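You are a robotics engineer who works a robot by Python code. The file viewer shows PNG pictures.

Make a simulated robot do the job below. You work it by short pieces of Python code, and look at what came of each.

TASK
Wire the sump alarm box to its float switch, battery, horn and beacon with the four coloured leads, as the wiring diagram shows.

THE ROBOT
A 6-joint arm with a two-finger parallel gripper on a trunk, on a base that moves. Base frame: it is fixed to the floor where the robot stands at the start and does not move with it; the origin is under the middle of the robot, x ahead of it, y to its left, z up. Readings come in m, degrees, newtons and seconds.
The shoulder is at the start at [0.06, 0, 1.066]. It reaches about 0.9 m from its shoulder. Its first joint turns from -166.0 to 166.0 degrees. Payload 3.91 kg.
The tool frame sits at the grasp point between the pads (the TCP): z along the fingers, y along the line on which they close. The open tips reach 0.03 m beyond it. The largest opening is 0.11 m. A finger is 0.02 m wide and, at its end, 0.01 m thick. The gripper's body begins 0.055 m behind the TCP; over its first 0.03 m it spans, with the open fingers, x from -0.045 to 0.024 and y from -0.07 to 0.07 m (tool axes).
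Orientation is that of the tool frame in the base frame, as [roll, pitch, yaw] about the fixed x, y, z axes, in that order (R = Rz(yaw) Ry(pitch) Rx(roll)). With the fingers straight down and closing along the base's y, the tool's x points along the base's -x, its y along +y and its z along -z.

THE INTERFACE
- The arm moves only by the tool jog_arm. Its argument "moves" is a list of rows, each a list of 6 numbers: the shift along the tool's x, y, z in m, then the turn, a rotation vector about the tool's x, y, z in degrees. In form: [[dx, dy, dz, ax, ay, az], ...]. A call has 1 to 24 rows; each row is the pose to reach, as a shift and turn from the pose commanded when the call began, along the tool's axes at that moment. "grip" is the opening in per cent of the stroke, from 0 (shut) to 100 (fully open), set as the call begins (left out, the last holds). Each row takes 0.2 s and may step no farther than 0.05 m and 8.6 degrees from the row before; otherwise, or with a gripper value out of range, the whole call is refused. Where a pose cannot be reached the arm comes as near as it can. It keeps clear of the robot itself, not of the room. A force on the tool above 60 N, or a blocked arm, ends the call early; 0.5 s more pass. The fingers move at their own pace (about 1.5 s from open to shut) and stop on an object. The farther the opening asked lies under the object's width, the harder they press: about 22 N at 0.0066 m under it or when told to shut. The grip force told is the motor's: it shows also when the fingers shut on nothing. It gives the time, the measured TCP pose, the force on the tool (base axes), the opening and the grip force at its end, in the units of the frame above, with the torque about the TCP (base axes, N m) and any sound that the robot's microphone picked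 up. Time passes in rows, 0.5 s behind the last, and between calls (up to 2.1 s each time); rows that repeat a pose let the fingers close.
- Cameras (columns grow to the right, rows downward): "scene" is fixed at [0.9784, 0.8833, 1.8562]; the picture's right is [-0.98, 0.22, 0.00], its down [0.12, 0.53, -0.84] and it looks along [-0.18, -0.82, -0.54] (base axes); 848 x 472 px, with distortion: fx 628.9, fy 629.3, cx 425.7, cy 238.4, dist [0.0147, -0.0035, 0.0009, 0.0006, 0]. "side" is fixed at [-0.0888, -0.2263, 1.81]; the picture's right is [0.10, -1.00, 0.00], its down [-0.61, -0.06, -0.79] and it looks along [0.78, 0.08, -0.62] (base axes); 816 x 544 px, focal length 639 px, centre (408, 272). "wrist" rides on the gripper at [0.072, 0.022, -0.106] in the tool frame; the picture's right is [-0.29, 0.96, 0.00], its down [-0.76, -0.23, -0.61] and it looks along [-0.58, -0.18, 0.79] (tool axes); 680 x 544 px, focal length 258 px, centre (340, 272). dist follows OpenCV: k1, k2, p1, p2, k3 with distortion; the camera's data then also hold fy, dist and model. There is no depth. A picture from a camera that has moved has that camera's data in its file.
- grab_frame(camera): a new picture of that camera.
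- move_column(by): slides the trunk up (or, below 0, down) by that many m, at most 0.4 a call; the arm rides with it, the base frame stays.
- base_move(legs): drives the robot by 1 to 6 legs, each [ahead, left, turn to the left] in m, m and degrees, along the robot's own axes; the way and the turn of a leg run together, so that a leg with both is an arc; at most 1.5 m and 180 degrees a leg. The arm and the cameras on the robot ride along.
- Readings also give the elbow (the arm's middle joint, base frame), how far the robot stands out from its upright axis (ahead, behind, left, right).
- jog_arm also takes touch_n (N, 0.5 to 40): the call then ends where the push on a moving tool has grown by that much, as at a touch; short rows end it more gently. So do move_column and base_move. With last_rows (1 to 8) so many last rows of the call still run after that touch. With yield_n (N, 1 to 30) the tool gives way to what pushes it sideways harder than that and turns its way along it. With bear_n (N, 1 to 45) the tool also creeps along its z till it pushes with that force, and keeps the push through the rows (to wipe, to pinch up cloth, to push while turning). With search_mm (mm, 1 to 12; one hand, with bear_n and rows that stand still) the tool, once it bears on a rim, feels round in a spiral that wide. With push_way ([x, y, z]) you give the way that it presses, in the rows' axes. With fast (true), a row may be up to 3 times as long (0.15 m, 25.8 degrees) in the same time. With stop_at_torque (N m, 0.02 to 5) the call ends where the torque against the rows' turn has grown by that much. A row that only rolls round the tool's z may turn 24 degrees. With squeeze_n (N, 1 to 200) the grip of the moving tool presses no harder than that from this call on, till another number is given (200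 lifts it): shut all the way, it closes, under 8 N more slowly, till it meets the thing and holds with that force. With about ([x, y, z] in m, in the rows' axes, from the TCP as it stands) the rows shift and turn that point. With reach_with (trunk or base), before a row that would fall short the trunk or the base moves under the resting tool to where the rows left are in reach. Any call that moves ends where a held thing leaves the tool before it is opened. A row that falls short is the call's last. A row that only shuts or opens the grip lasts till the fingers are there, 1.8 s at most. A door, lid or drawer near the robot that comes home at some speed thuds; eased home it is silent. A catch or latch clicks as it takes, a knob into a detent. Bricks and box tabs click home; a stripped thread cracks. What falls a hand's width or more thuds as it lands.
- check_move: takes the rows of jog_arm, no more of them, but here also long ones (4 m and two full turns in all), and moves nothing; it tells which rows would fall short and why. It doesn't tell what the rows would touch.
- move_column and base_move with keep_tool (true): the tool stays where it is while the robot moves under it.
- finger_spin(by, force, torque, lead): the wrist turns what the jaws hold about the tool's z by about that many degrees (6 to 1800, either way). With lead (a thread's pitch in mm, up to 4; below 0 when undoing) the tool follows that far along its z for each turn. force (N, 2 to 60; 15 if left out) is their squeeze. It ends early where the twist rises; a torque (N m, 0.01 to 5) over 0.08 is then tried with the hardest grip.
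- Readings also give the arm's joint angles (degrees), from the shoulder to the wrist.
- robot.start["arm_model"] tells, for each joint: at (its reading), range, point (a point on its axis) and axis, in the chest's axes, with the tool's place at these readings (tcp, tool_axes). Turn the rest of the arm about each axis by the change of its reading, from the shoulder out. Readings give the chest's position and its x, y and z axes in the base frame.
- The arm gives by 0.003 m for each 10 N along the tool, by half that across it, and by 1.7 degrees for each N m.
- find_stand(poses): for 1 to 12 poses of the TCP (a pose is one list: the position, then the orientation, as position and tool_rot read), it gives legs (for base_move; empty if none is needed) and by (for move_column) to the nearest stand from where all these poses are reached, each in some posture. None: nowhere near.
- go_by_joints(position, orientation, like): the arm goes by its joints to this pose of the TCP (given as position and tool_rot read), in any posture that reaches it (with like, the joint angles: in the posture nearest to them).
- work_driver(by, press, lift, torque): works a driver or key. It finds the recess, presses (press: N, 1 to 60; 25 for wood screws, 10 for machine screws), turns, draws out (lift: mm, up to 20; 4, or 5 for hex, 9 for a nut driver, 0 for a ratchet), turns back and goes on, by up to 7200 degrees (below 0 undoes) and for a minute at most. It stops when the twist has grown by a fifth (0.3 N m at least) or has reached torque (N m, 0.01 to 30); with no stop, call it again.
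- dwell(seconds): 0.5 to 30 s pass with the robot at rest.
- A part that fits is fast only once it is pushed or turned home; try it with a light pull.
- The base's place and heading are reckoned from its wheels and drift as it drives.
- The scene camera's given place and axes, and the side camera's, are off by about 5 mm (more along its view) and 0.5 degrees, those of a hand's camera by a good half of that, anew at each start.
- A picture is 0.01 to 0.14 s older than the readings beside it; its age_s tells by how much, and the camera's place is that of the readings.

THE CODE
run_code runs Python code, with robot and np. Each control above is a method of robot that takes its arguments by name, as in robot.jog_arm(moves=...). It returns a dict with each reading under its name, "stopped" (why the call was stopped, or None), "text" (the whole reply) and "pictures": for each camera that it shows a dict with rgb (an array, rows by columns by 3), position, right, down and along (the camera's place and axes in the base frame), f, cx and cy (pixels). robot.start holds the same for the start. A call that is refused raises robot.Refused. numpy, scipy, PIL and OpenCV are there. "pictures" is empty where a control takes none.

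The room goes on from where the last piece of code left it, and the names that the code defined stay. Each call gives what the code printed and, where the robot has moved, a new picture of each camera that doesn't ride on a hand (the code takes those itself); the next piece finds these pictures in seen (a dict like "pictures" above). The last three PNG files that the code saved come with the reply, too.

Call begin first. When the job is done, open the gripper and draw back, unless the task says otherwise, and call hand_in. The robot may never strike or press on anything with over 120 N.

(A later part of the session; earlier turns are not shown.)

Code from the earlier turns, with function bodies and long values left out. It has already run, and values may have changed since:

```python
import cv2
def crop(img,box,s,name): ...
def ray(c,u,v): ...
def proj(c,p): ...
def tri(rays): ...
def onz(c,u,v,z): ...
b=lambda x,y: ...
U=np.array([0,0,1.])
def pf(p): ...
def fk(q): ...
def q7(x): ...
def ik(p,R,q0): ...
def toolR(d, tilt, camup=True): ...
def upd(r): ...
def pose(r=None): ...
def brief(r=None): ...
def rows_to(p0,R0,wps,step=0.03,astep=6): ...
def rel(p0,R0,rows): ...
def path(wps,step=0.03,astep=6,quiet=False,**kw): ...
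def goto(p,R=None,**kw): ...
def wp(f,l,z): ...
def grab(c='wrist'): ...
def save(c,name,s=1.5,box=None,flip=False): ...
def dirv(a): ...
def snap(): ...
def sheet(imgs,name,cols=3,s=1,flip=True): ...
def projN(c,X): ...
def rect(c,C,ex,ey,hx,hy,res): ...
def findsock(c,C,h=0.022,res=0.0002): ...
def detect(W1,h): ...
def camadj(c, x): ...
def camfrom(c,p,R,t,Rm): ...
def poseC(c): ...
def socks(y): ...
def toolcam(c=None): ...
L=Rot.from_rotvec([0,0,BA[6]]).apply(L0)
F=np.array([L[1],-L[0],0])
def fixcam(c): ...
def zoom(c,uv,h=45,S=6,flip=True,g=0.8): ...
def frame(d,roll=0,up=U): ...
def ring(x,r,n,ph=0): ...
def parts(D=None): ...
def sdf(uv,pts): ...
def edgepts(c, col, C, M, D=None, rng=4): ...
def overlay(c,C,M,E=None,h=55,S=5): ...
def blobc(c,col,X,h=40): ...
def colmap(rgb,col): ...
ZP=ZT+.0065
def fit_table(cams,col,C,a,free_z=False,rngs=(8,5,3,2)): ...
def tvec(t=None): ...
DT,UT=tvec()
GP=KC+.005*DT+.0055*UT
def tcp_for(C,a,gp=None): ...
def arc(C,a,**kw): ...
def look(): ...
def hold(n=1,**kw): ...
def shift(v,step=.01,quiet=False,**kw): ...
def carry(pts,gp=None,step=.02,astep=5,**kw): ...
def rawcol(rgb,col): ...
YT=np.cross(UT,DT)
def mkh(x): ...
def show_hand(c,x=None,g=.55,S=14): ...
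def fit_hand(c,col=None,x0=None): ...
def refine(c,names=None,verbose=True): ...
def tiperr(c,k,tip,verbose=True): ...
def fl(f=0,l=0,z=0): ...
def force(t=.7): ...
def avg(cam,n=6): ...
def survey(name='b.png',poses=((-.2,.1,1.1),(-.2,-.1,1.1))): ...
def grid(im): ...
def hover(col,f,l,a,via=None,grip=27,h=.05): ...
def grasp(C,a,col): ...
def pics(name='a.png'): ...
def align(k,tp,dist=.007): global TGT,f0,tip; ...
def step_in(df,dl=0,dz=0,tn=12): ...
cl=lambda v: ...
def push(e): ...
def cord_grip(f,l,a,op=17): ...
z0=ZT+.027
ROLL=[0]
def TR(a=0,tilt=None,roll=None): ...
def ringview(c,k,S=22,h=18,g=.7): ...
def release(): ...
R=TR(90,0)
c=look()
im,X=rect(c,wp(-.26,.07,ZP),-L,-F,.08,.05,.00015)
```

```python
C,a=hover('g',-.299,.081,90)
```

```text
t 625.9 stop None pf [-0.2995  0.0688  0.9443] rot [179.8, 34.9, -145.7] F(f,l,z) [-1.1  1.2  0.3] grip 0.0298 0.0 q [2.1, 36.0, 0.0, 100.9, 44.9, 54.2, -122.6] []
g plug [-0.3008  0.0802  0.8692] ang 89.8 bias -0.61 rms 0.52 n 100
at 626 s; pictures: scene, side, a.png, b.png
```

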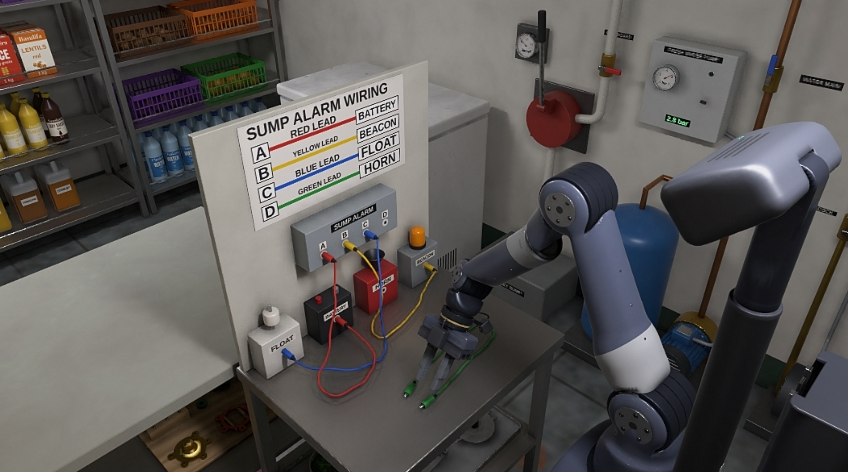

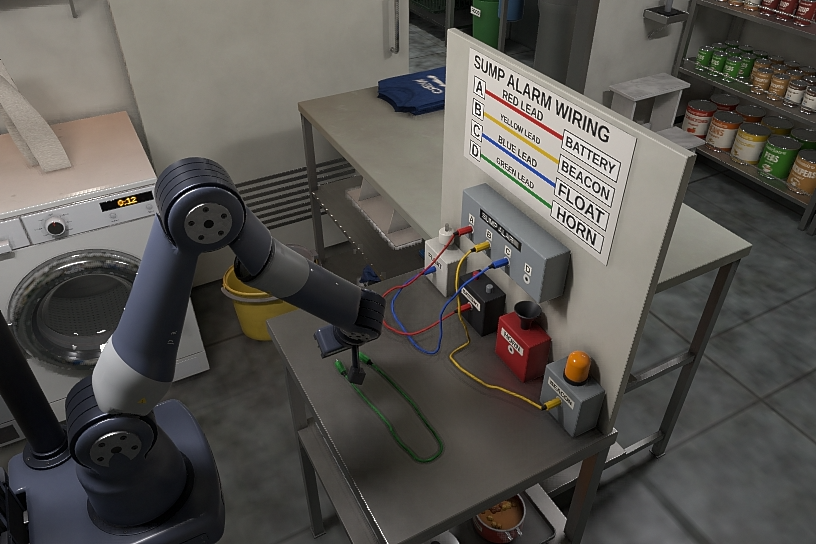

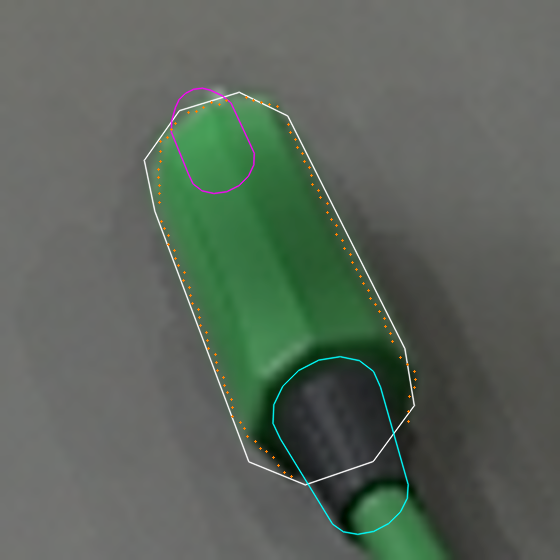

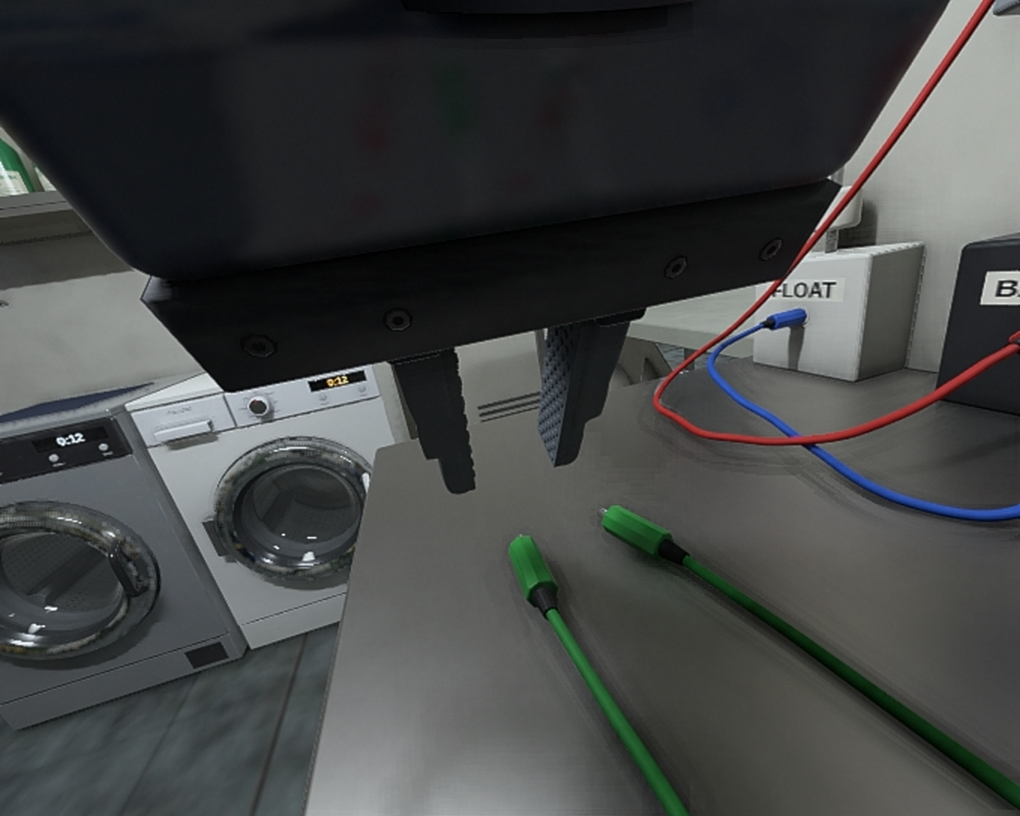

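```python
xh,tp=grasp(C,a,'g')
carry([(-.29,.07,.08,85),(-.26,.02,.17,55),(-.2,-.05,.2,15)],step=.012,astep=4)
pics('b.png')
```

```text
t 632.0 stop stopped in row 11: the force on the tool changed by as much as was asked; the commanded pose now lies on the row's line, as far along as the tool got pf [-0.3017  0.067   0.891 ] rot [-179.7, 35.3, -145.6] F(f,l,z) [ 0.6  0.  -0.1] grip 0.0298 0.1 q [2.4, 43.3, 0.0, 102.0, 50.3, 48.6, -131.2] []
t 633.9 stop None pf [-0.302   0.0683  0.8897] rot [-179.4, 34.9, -145.4] F(f,l,z) [0.1 0.2 1.6] grip 0.0122 21.8 q [2.2, 43.2, 0.0, 102.1, 50.2, 48.2, -131.1] []
t 635.5 stop None pf [-0.3024  0.0676  0.9215] rot [-179.6, 34.9, -145.3] F(f,l,z) [ 0.2 -0.1  1. ] grip 0.0122 21.7 q [2.0, 38.8, 0.0, 102.1, 47.4, 51.0, -126.6] []
in hand -1.326: ax,up,y mm [ 2.2 -0.7  0.2] pitch,yaw,roll [0.8 0.2 6.7] tip [25.7 -0.4  0.2]
in hand -1.326: ax,up,y mm [ 2.1 -0.7  0.2] pitch,yaw,roll [0.7 0.2 6.8] tip [25.6 -0.4  0.3]
t 641.2 stop None pf [-0.209  -0.0532  1.0861] rot [179.9, 35.2, 139.6] F(f,l,z) [-0.4  0.4 -0.7] grip 0.0122 22.2 q [7.5, 17.9, 0.0, 96.9, 23.2, 34.3, -38.1] []
at 641 s; pictures: scene, side, a.png, b.png
```

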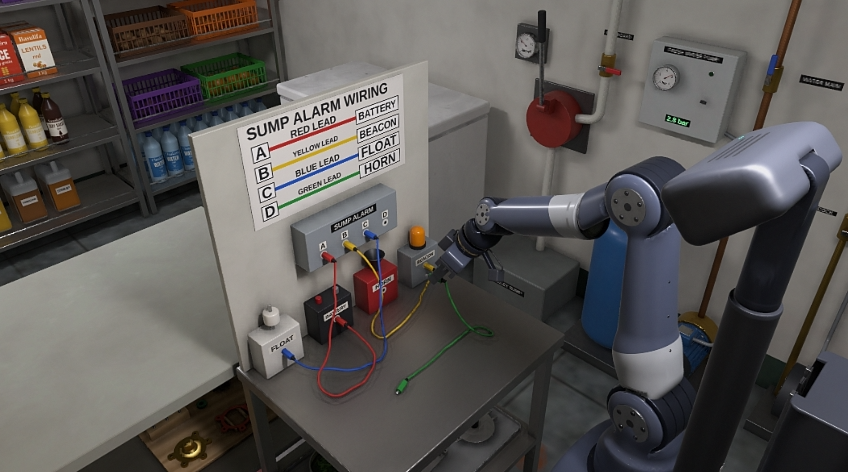

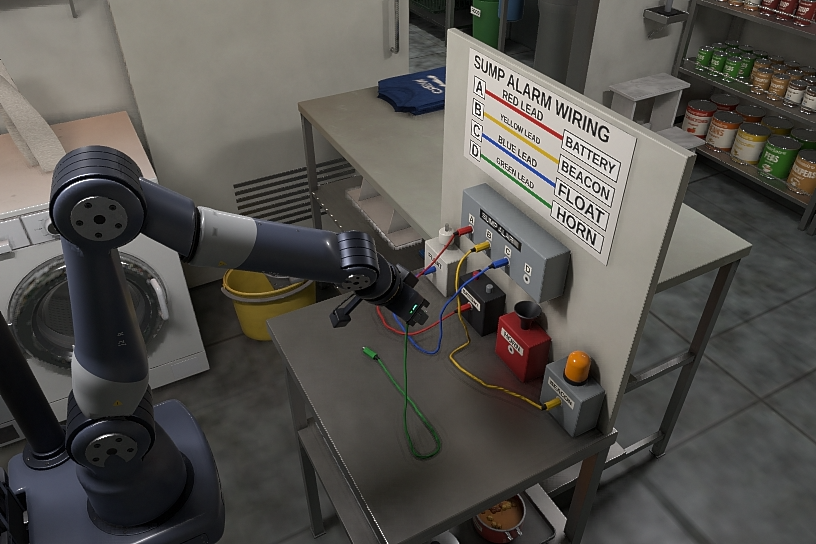

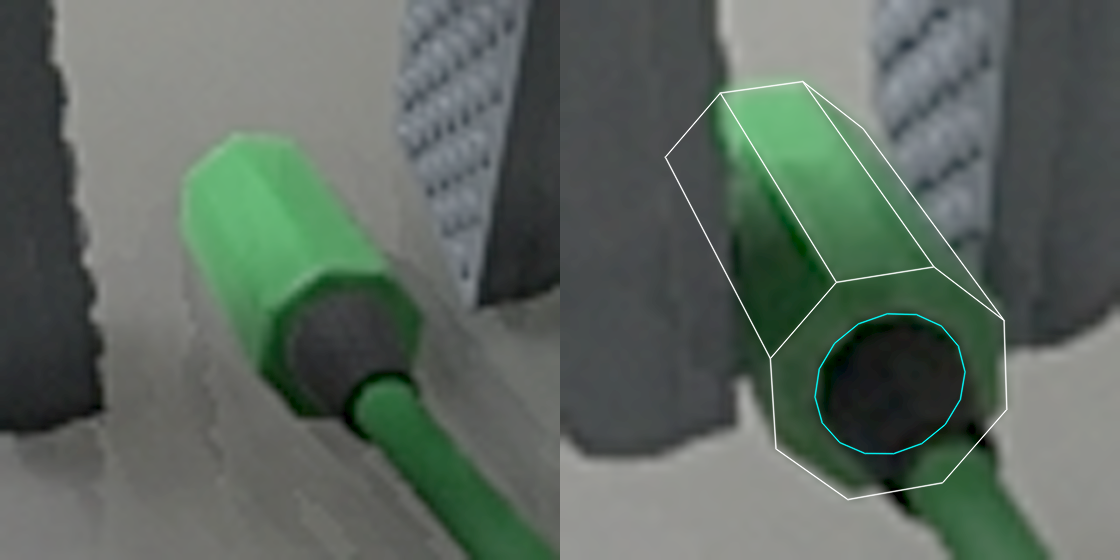

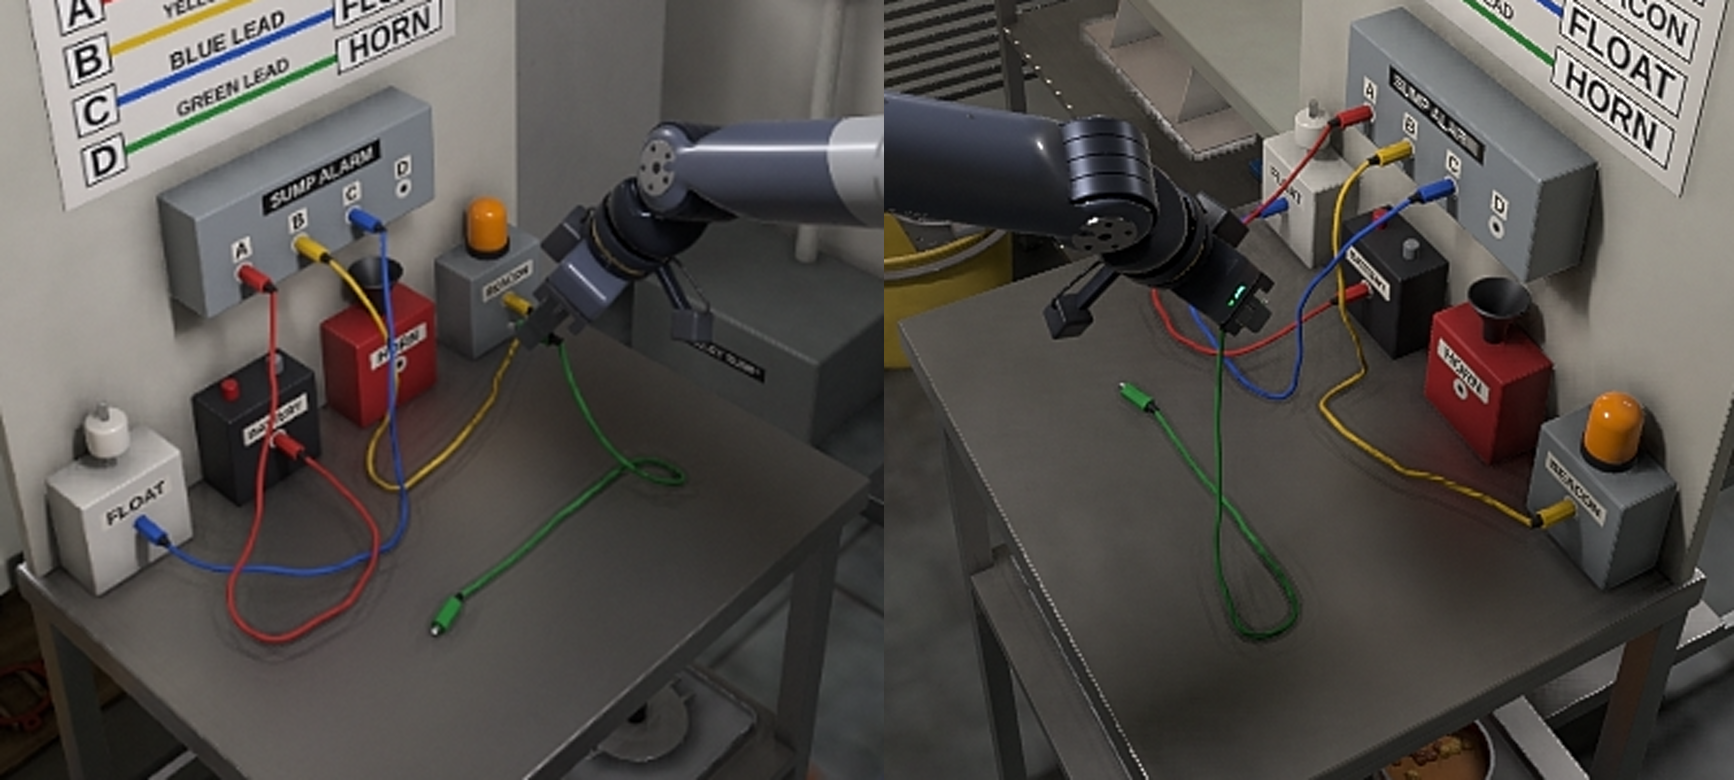

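```python
ROLL[0]=30
carry([(-.17,-.1,.17,0)],step=.01,astep=3)
carry([(-.12,-.095,.10,0),(-.075,-.077,.058,0)],step=.008,touch_n=4)
pics('b.png')
c=look();xh,tp=fit_hand(c);save(c,'c.png',flip=True)
```

```text
t 644.0 stop None pf [-0.1859 -0.1105  1.0511] rot [144.8, 29.6, 105.3] F(f,l,z) [ 0.3 -0.8  0.7] grip 0.0122 21.9 q [22.0, 29.6, 0.0, 91.7, 55.3, 46.3, -47.8] []
t 650.5 stop None pf [-0.0856 -0.0898  0.9417] rot [144.8, 29.6, 105.4] F(f,l,z) [-0.4  0.4  0. ] grip 0.0122 21.9 q [15.8, 51.4, 0.0, 76.4, 62.0, 38.6, -52.1] []
in hand -1.382: ax,up,y mm [ 1.2 -0.2  0.6] pitch,yaw,roll [ 0.5  0.6 10.1] tip [24.7  0.   0.9]
in hand -1.376: ax,up,y mm [ 1.2 -0.2  0.6] pitch,yaw,roll [ 0.5  0.7 10.1] tip [24.7  0.   0.9]
at 651 s; pictures: scene, side, b.png, c.png
```

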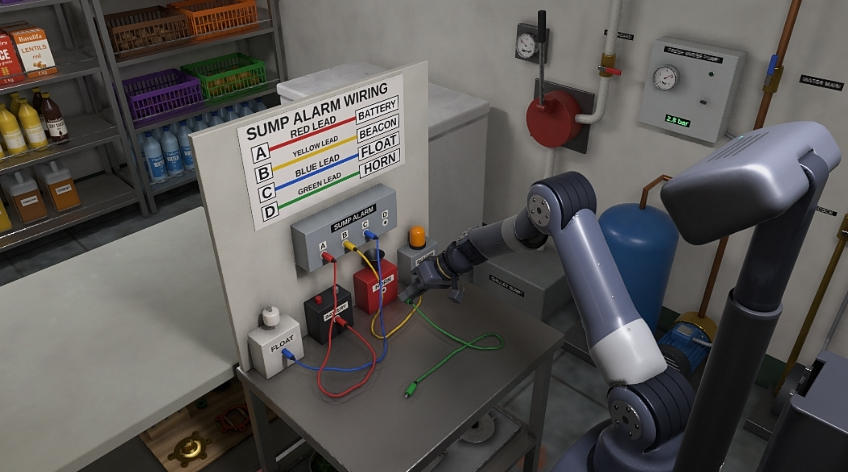

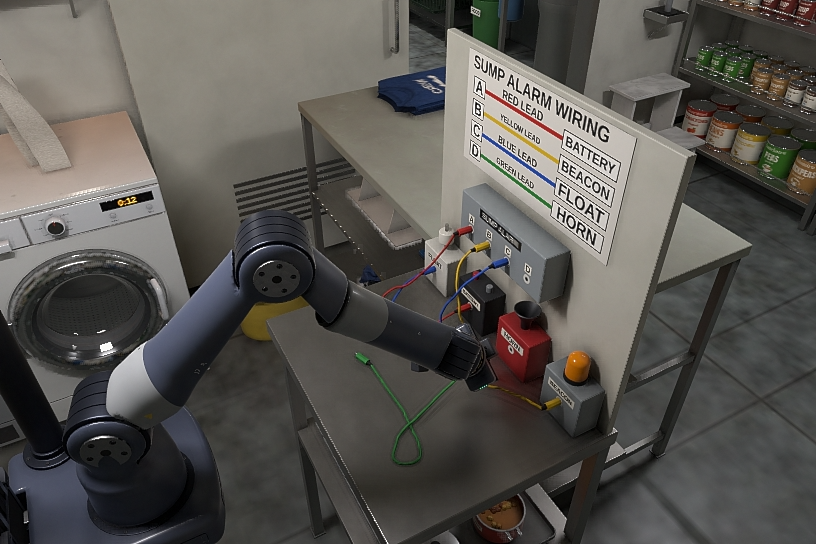

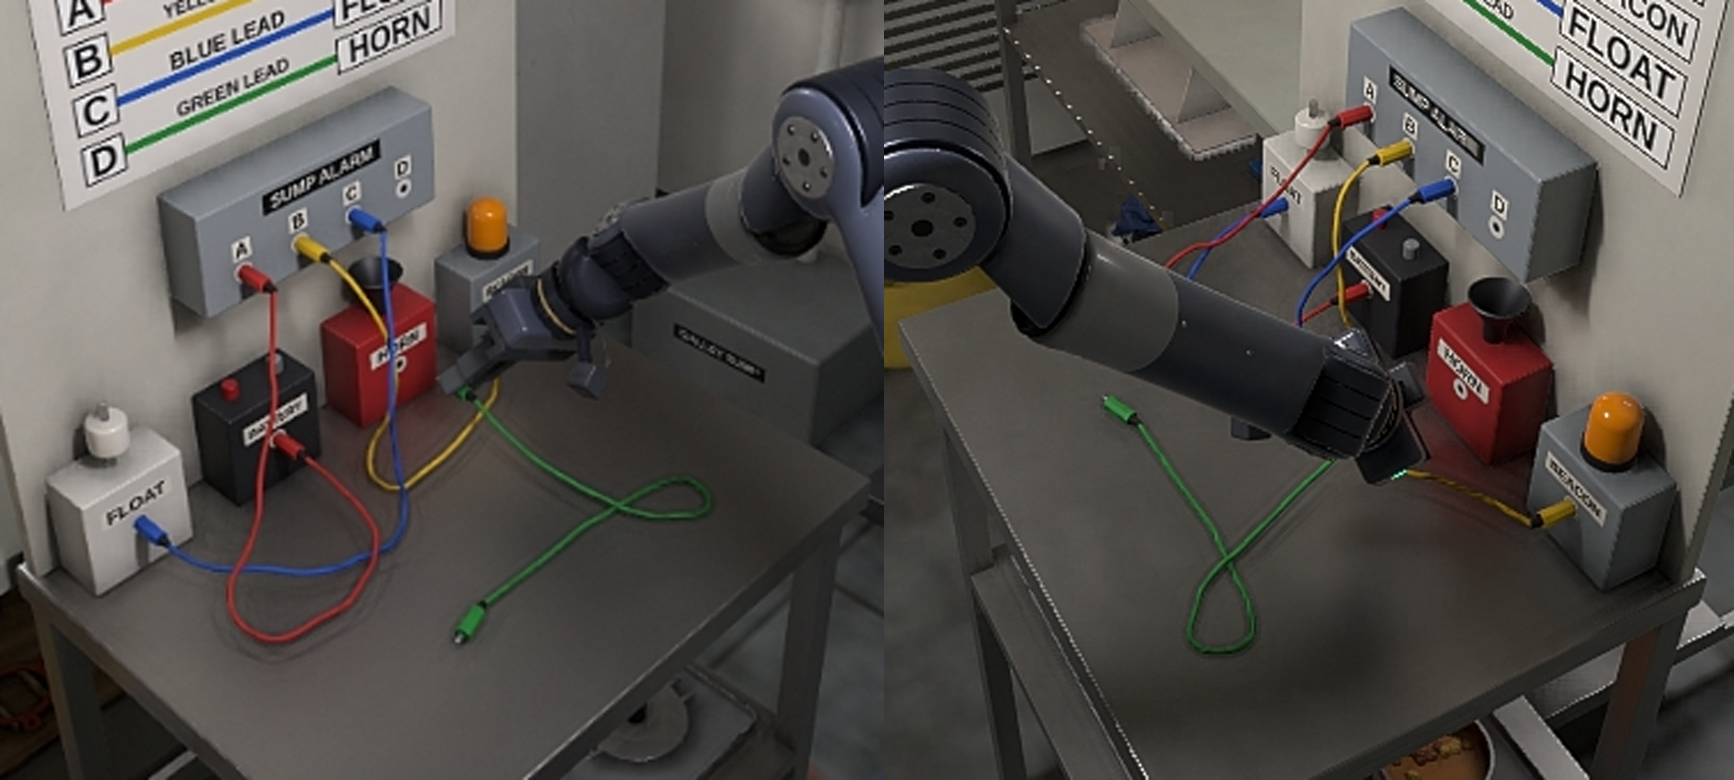

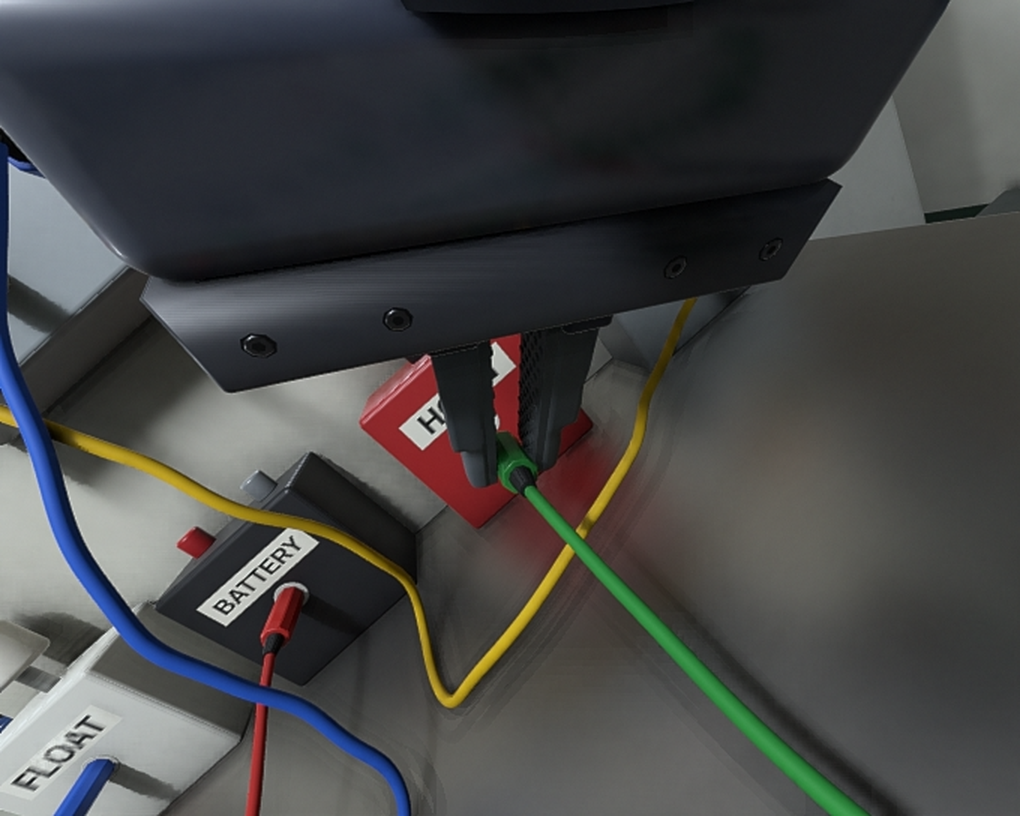

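```python
e=align('horn',GP+.0245*DT+.0007*UT+.0004*YT)
c=look();sheet([ringview(c,'horn')],'a.png',cols=1);save(c,'b.png',flip=True)
```

```text
refine [] d(f,l,z) mm [0. 0. 0.] cost 0.0
tip - socket (f,l,z) mm [-16.4   0.4  -0.4] axis yaw -0.4 pitch 0.3
refine [] d(f,l,z) mm [0. 0. 0.] cost 0.0
tip - socket (f,l,z) mm [-7.3 -0.2 -0.1] axis yaw -0.4 pitch 0.3
at 657 s; pictures: scene, side, a.png, b.png
```

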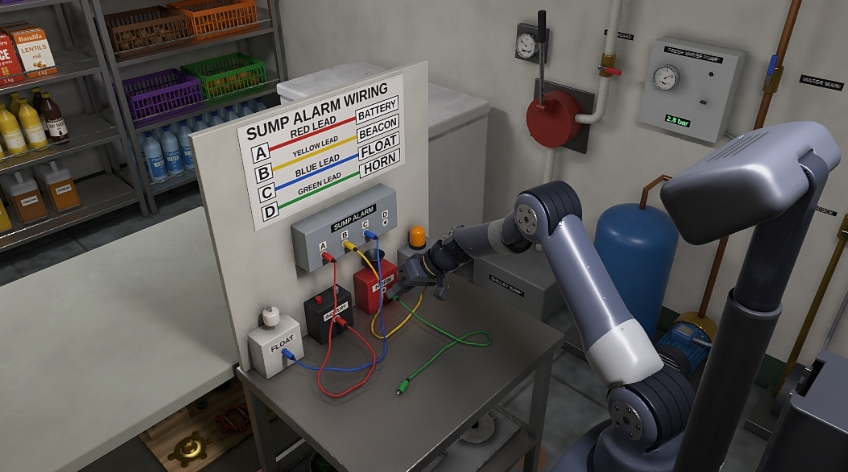

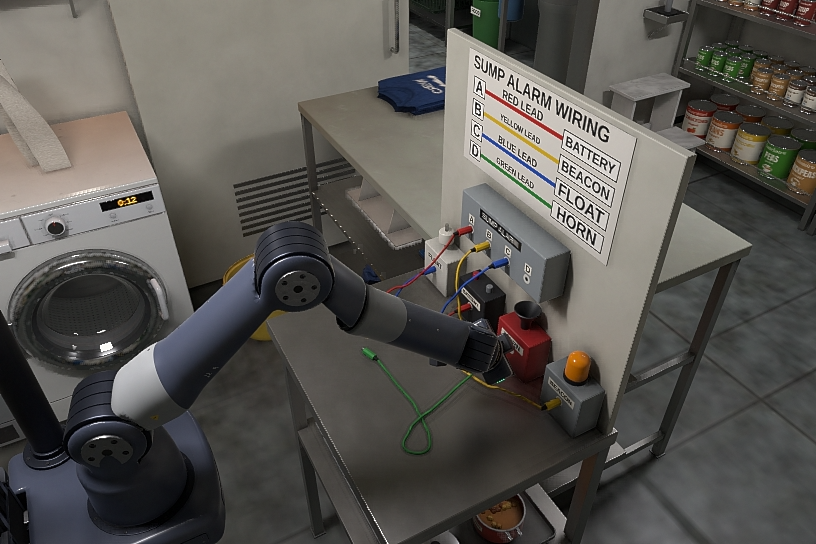

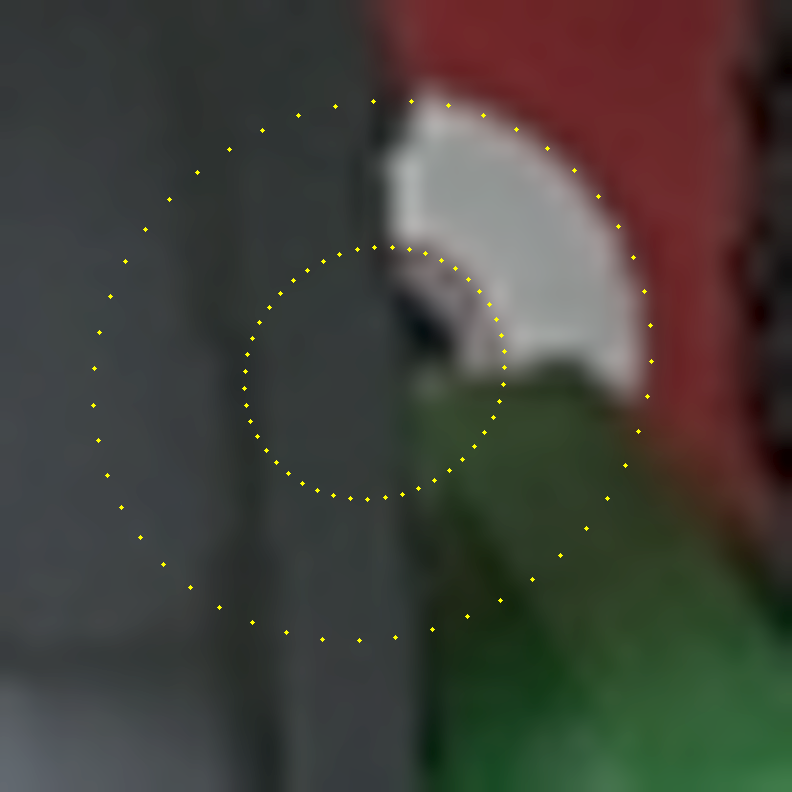

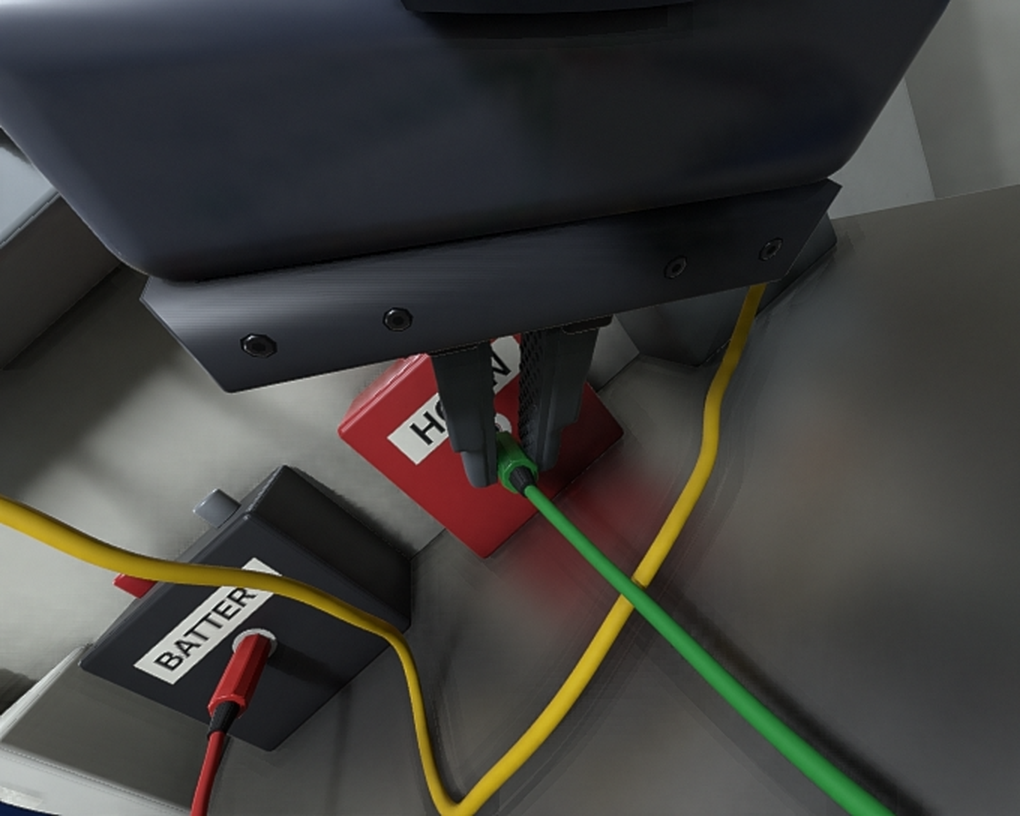

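```python
ok=push(e);print(ok)
```

```text
tip [0.8 0.5 1.6] F [-0.5 -0.4  0.7] []
tip [ 1.5 -0.7  0.8] F [-2.   0.9  0.5] []
tip [ 2.9 -0.7  0.5] F [-3.4 -0.1  1. ] []
tip [ 3.5 -0.7  0.9] F [-5.4 -0.9 -0.2] []
tip [ 4.4 -0.1  0.8] F [-8.4 -0.4  1.1] []
tip [5.7 0.2 1. ] F [-10.6  -0.5  -1.6] []
tip [ 7.1 -1.2  0.3] F [-7.8  0.1  0.6] []
tip [8.7 0.2 0.4] F [-9.8 -0.9  1.8] ['heard: snap']
tip [9.3 0.1 0.4] F [-10.4   0.1   1.1] []
tip [ 9.9 -1.3  0.6] F [-18.1   0.1   0.1] []
ease
tip [ 9.8 -1.3  0.4] F [-6.2 -1.2 -0.7] []
tip [ 9.9 -0.5  0.2] F [-0.7  0.1 -3.1] []
tip [ 9.6 -0.7  0.3] F [ 1.1 -1.  -1.3] []
tip [ 9.7 -1.  -0.3] F [ 3.   0.3 -0.2] []
tip [ 9.5 -1.3  0.6] F [1.2 1.8 1. ] []
True
at 682 s; pictures: scene, side, a.png
```

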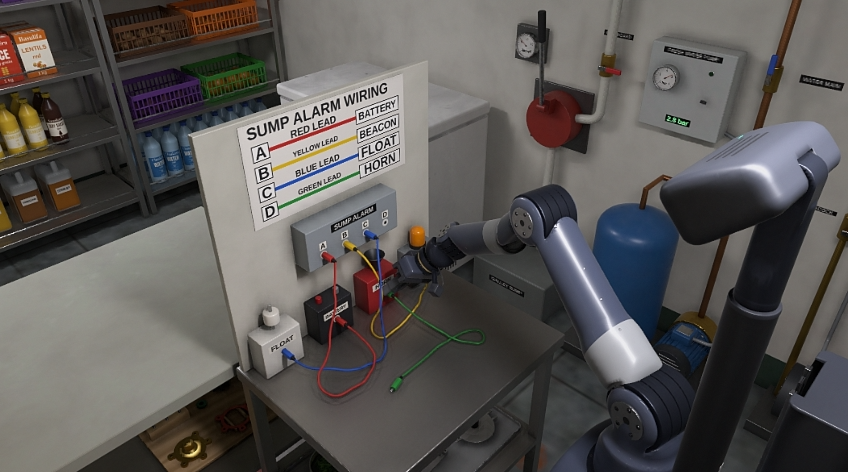

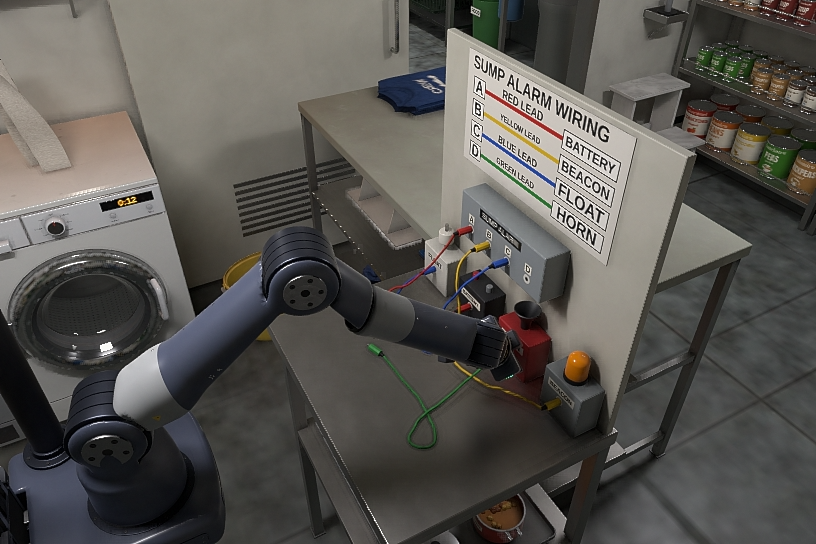

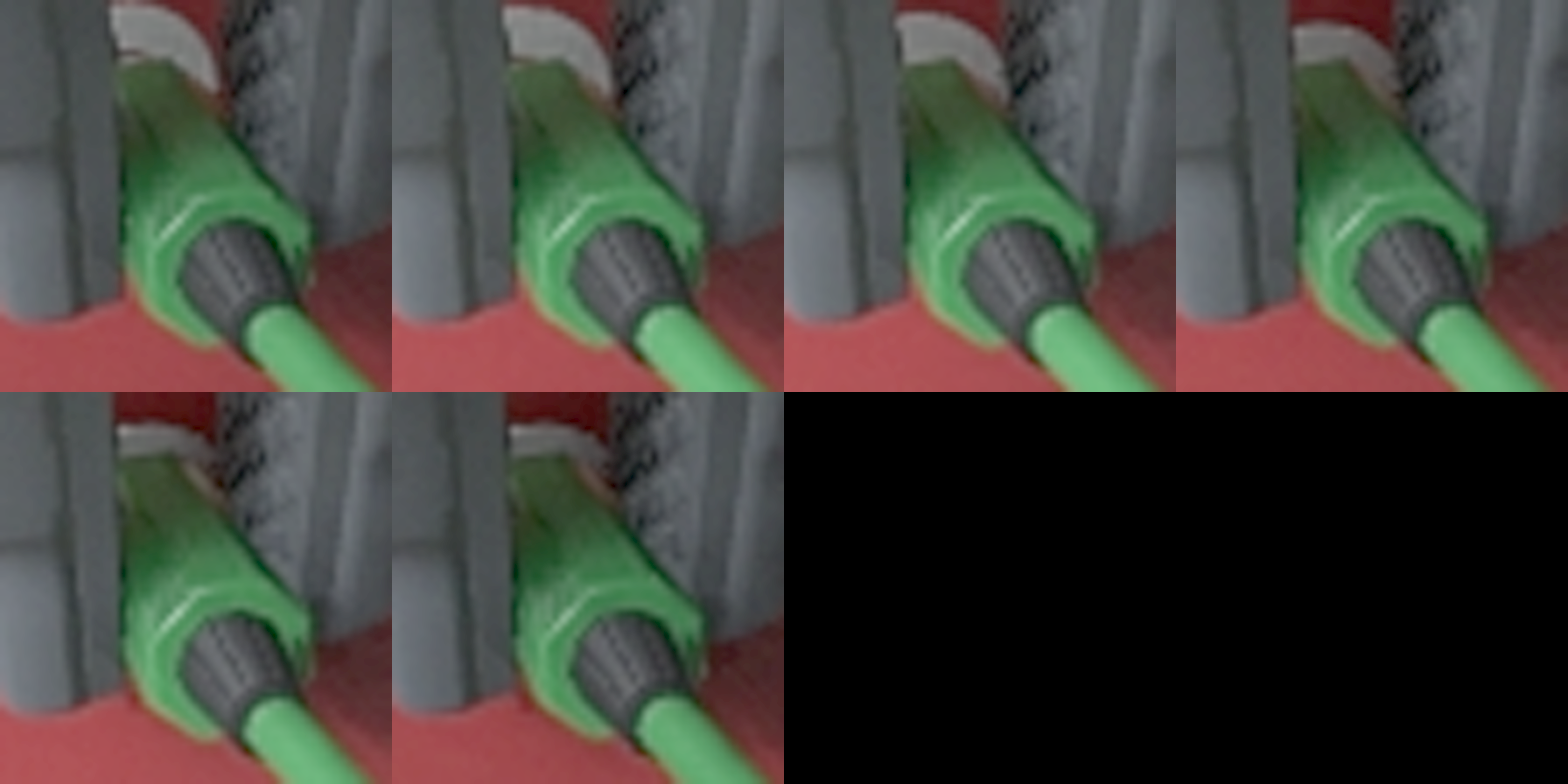

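```python
release()
c=look();save(c,'a.png',flip=True)
p,R=pose();goto(wp(-.2,-.16,1.07),R,quiet=True,step=.02)
ROLL[0]=0
cs=survey(poses=((-.26,-.08,1.08),(-.27,.08,1.08)))
```

```text
t 686.2 stop None pf [-0.0785 -0.1211  0.9952] rot [144.8, 30.1, 104.9] F(f,l,z) [-0.6  0.8 -0.7] grip 0.0304 0.2 q [18.8, 48.0, 0.0, 71.9, 54.9, 44.4, -44.5] []
at 694 s; pictures: scene, side, a.png, b.png
```

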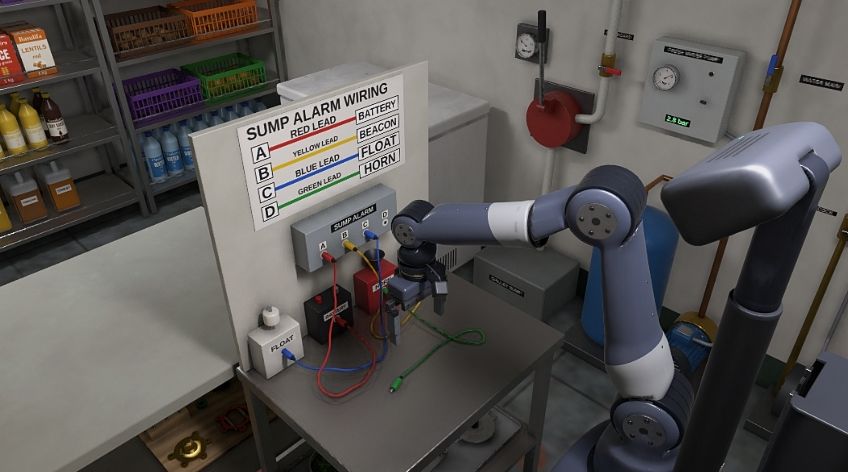

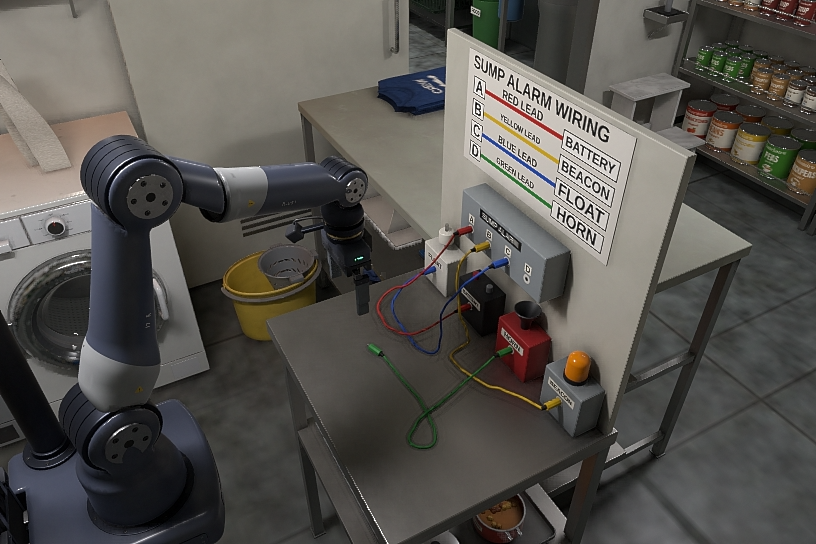

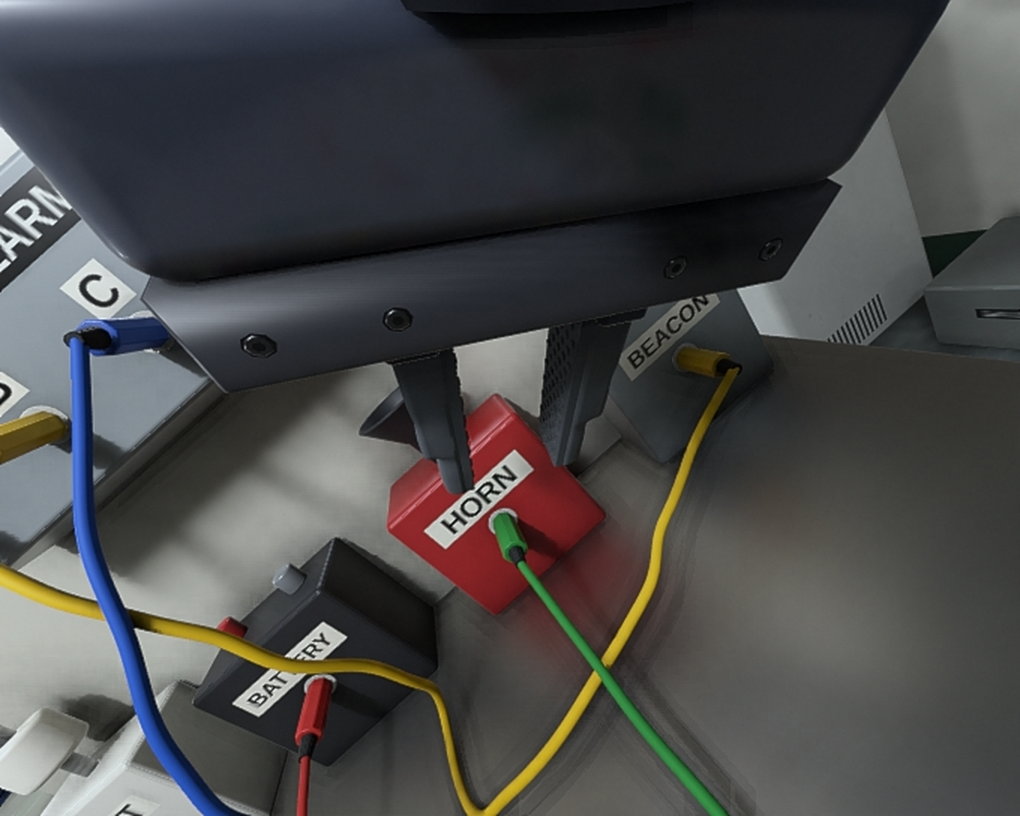

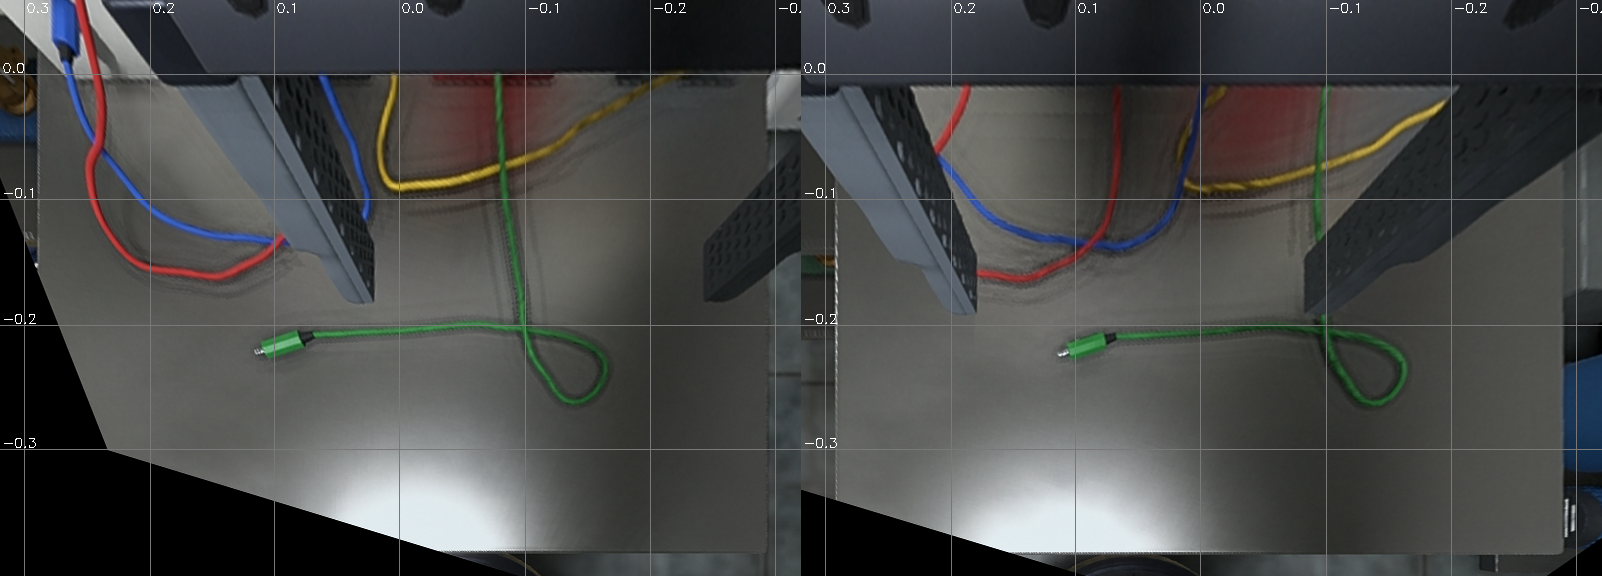

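```python
C,a=hover('g',-.216,.092,100,via=[(-.28,.07,1.08,45,15),(-.27,.07,1.05,95,30)])
```

```text
t 700.6 stop None pf [-0.2159  0.0794  0.9441] rot [-179.8, 35.2, -135.3] F(f,l,z) [ 0.5  0.2 -0.1] grip 0.0301 0.1 q [0.3, 47.2, 0.0, 79.0, 38.4, 66.2, -120.2] []
g plug [-0.2174  0.0917  0.8692] ang 108.2 bias -0.66 rms 0.52 n 102
at 701 s; pictures: scene, side, a.png, b.png
```

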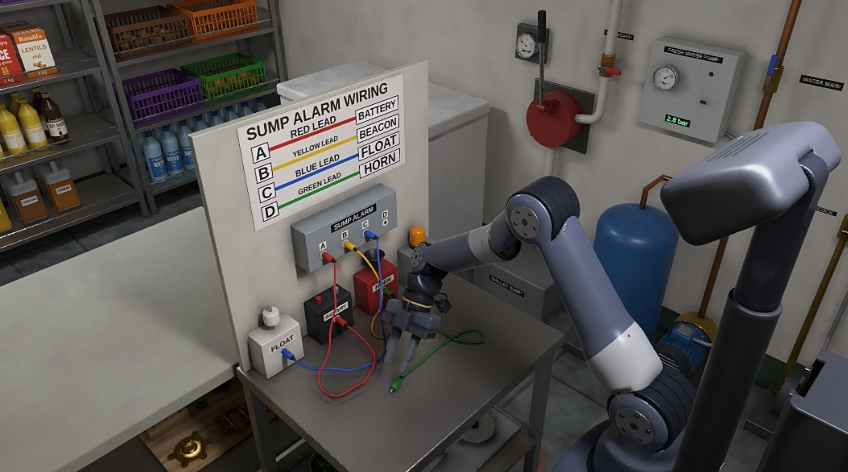

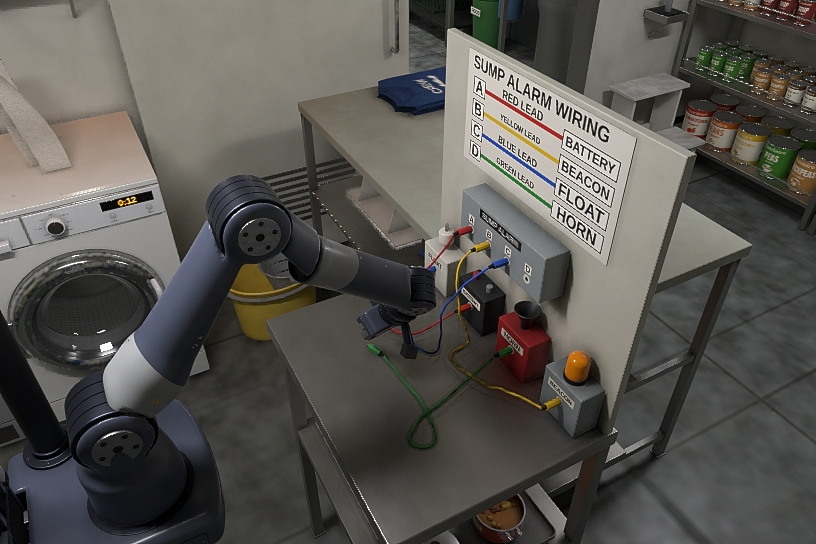

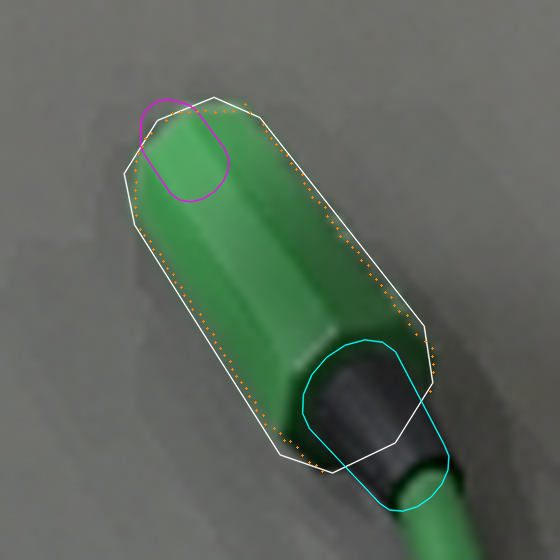

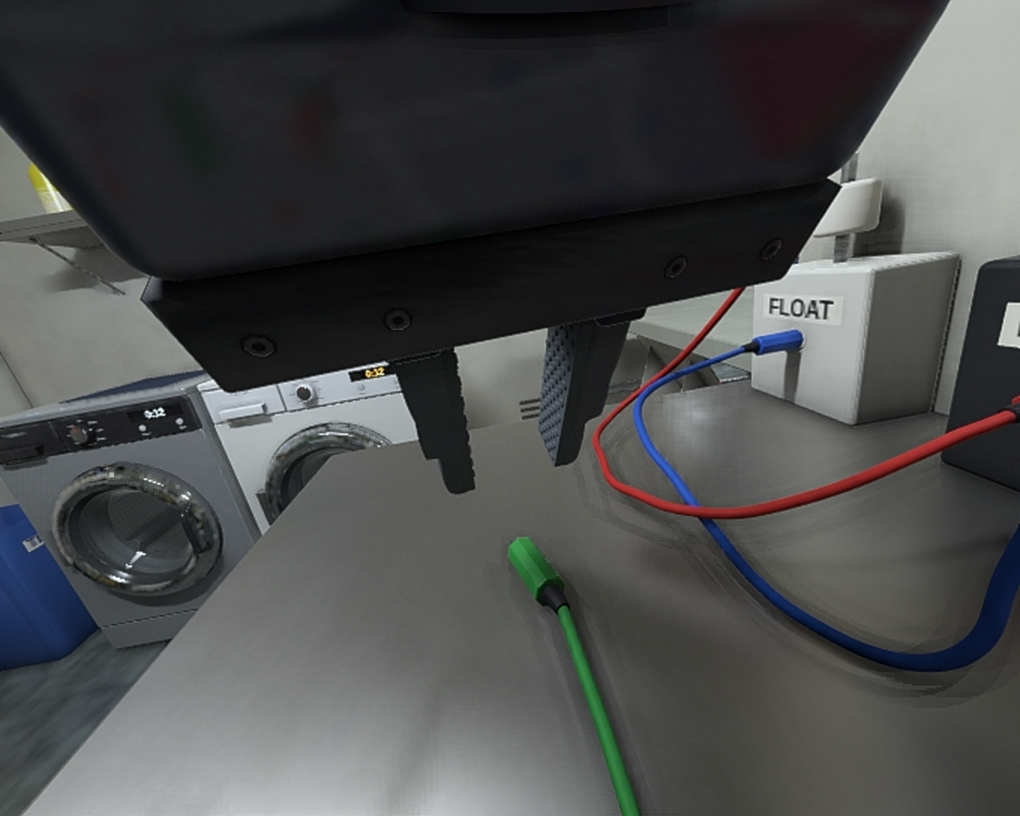

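```python
xh,tp=grasp(C,104,'g')
carry([(-.26,.07,.08,95),(-.28,.0,.18,50),(-.24,-.08,.25,5)],step=.012,astep=4)
pics('b.png')
carry([(-.16,-.095,.25,0),(-.075,-.09,.242,0)],step=.012)
pics('c.png')
c=look();xh,tp=fit_hand(c)
```

```text
t 706.6 stop stopped in row 8: the force on the tool changed by as much as was asked; the commanded pose now lies on the row's line, as far along as the tool got pf [-0.2164  0.0806  0.8905] rot [-180.0, 35.1, -131.6] F(f,l,z) [ 0.7 -0.   0.2] grip 0.0301 0.1 q [-0.1, 54.2, 0.0, 77.3, 38.5, 64.0, -126.0] []
t 708.6 stop None pf [-0.2155  0.0787  0.8909] rot [179.9, 35.1, -131.6] F(f,l,z) [-0.1  0.1  0.7] grip 0.013 22.1 q [0.0, 54.2, 0.0, 77.2, 38.4, 64.2, -125.9] []
t 710.3 stop None pf [-0.215   0.0803  0.9192] rot [179.9, 35.1, -131.6] F(f,l,z) [ 0.5 -0.1 -0.7] grip 0.013 22.2 q [-0.1, 51.0, 0.0, 77.0, 37.5, 66.8, -123.6] []
in hand -1.335: ax,up,y mm [ 1.6 -0.8  0.2] pitch,yaw,roll [ 1.2 -0.1 12.6] tip [25.1 -0.3  0.2]
in hand -1.334: ax,up,y mm [ 1.3 -0.7  0.3] pitch,yaw,roll [ 1.1 -0.2 12.6] tip [24.8 -0.2  0.2]
t 718.2 stop None pf [-0.2537 -0.0816  1.1363] rot [-179.9, 35.2, 129.5] F(f,l,z) [-0.8  0.7 -0.9] grip 0.013 22.4 q [10.0, 7.4, 0.0, 99.7, 13.6, 39.2, -22.9] []
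t 722.2 stop None pf [-0.087  -0.0891  1.1279] rot [179.9, 34.8, 124.5] F(f,l,z) [-0.3 -0.5 -0.4] grip 0.013 22.1 q [6.3, 32.5, 0.0, 68.4, 5.3, 44.4, -9.0] []
in hand -1.259: ax,up,y mm [ 0.1 -0.3  0.4] pitch,yaw,roll [  0.3   0.3 -33.7] tip [23.6 -0.2  0.5]
in hand -1.259: ax,up,y mm [ 0.2 -0.4  0.4] pitch,yaw,roll [ 0.3  0.3 11.3] tip [23.7 -0.3  0.5]
at 723 s; pictures: scene, side, a.png, b.png, c.png
```

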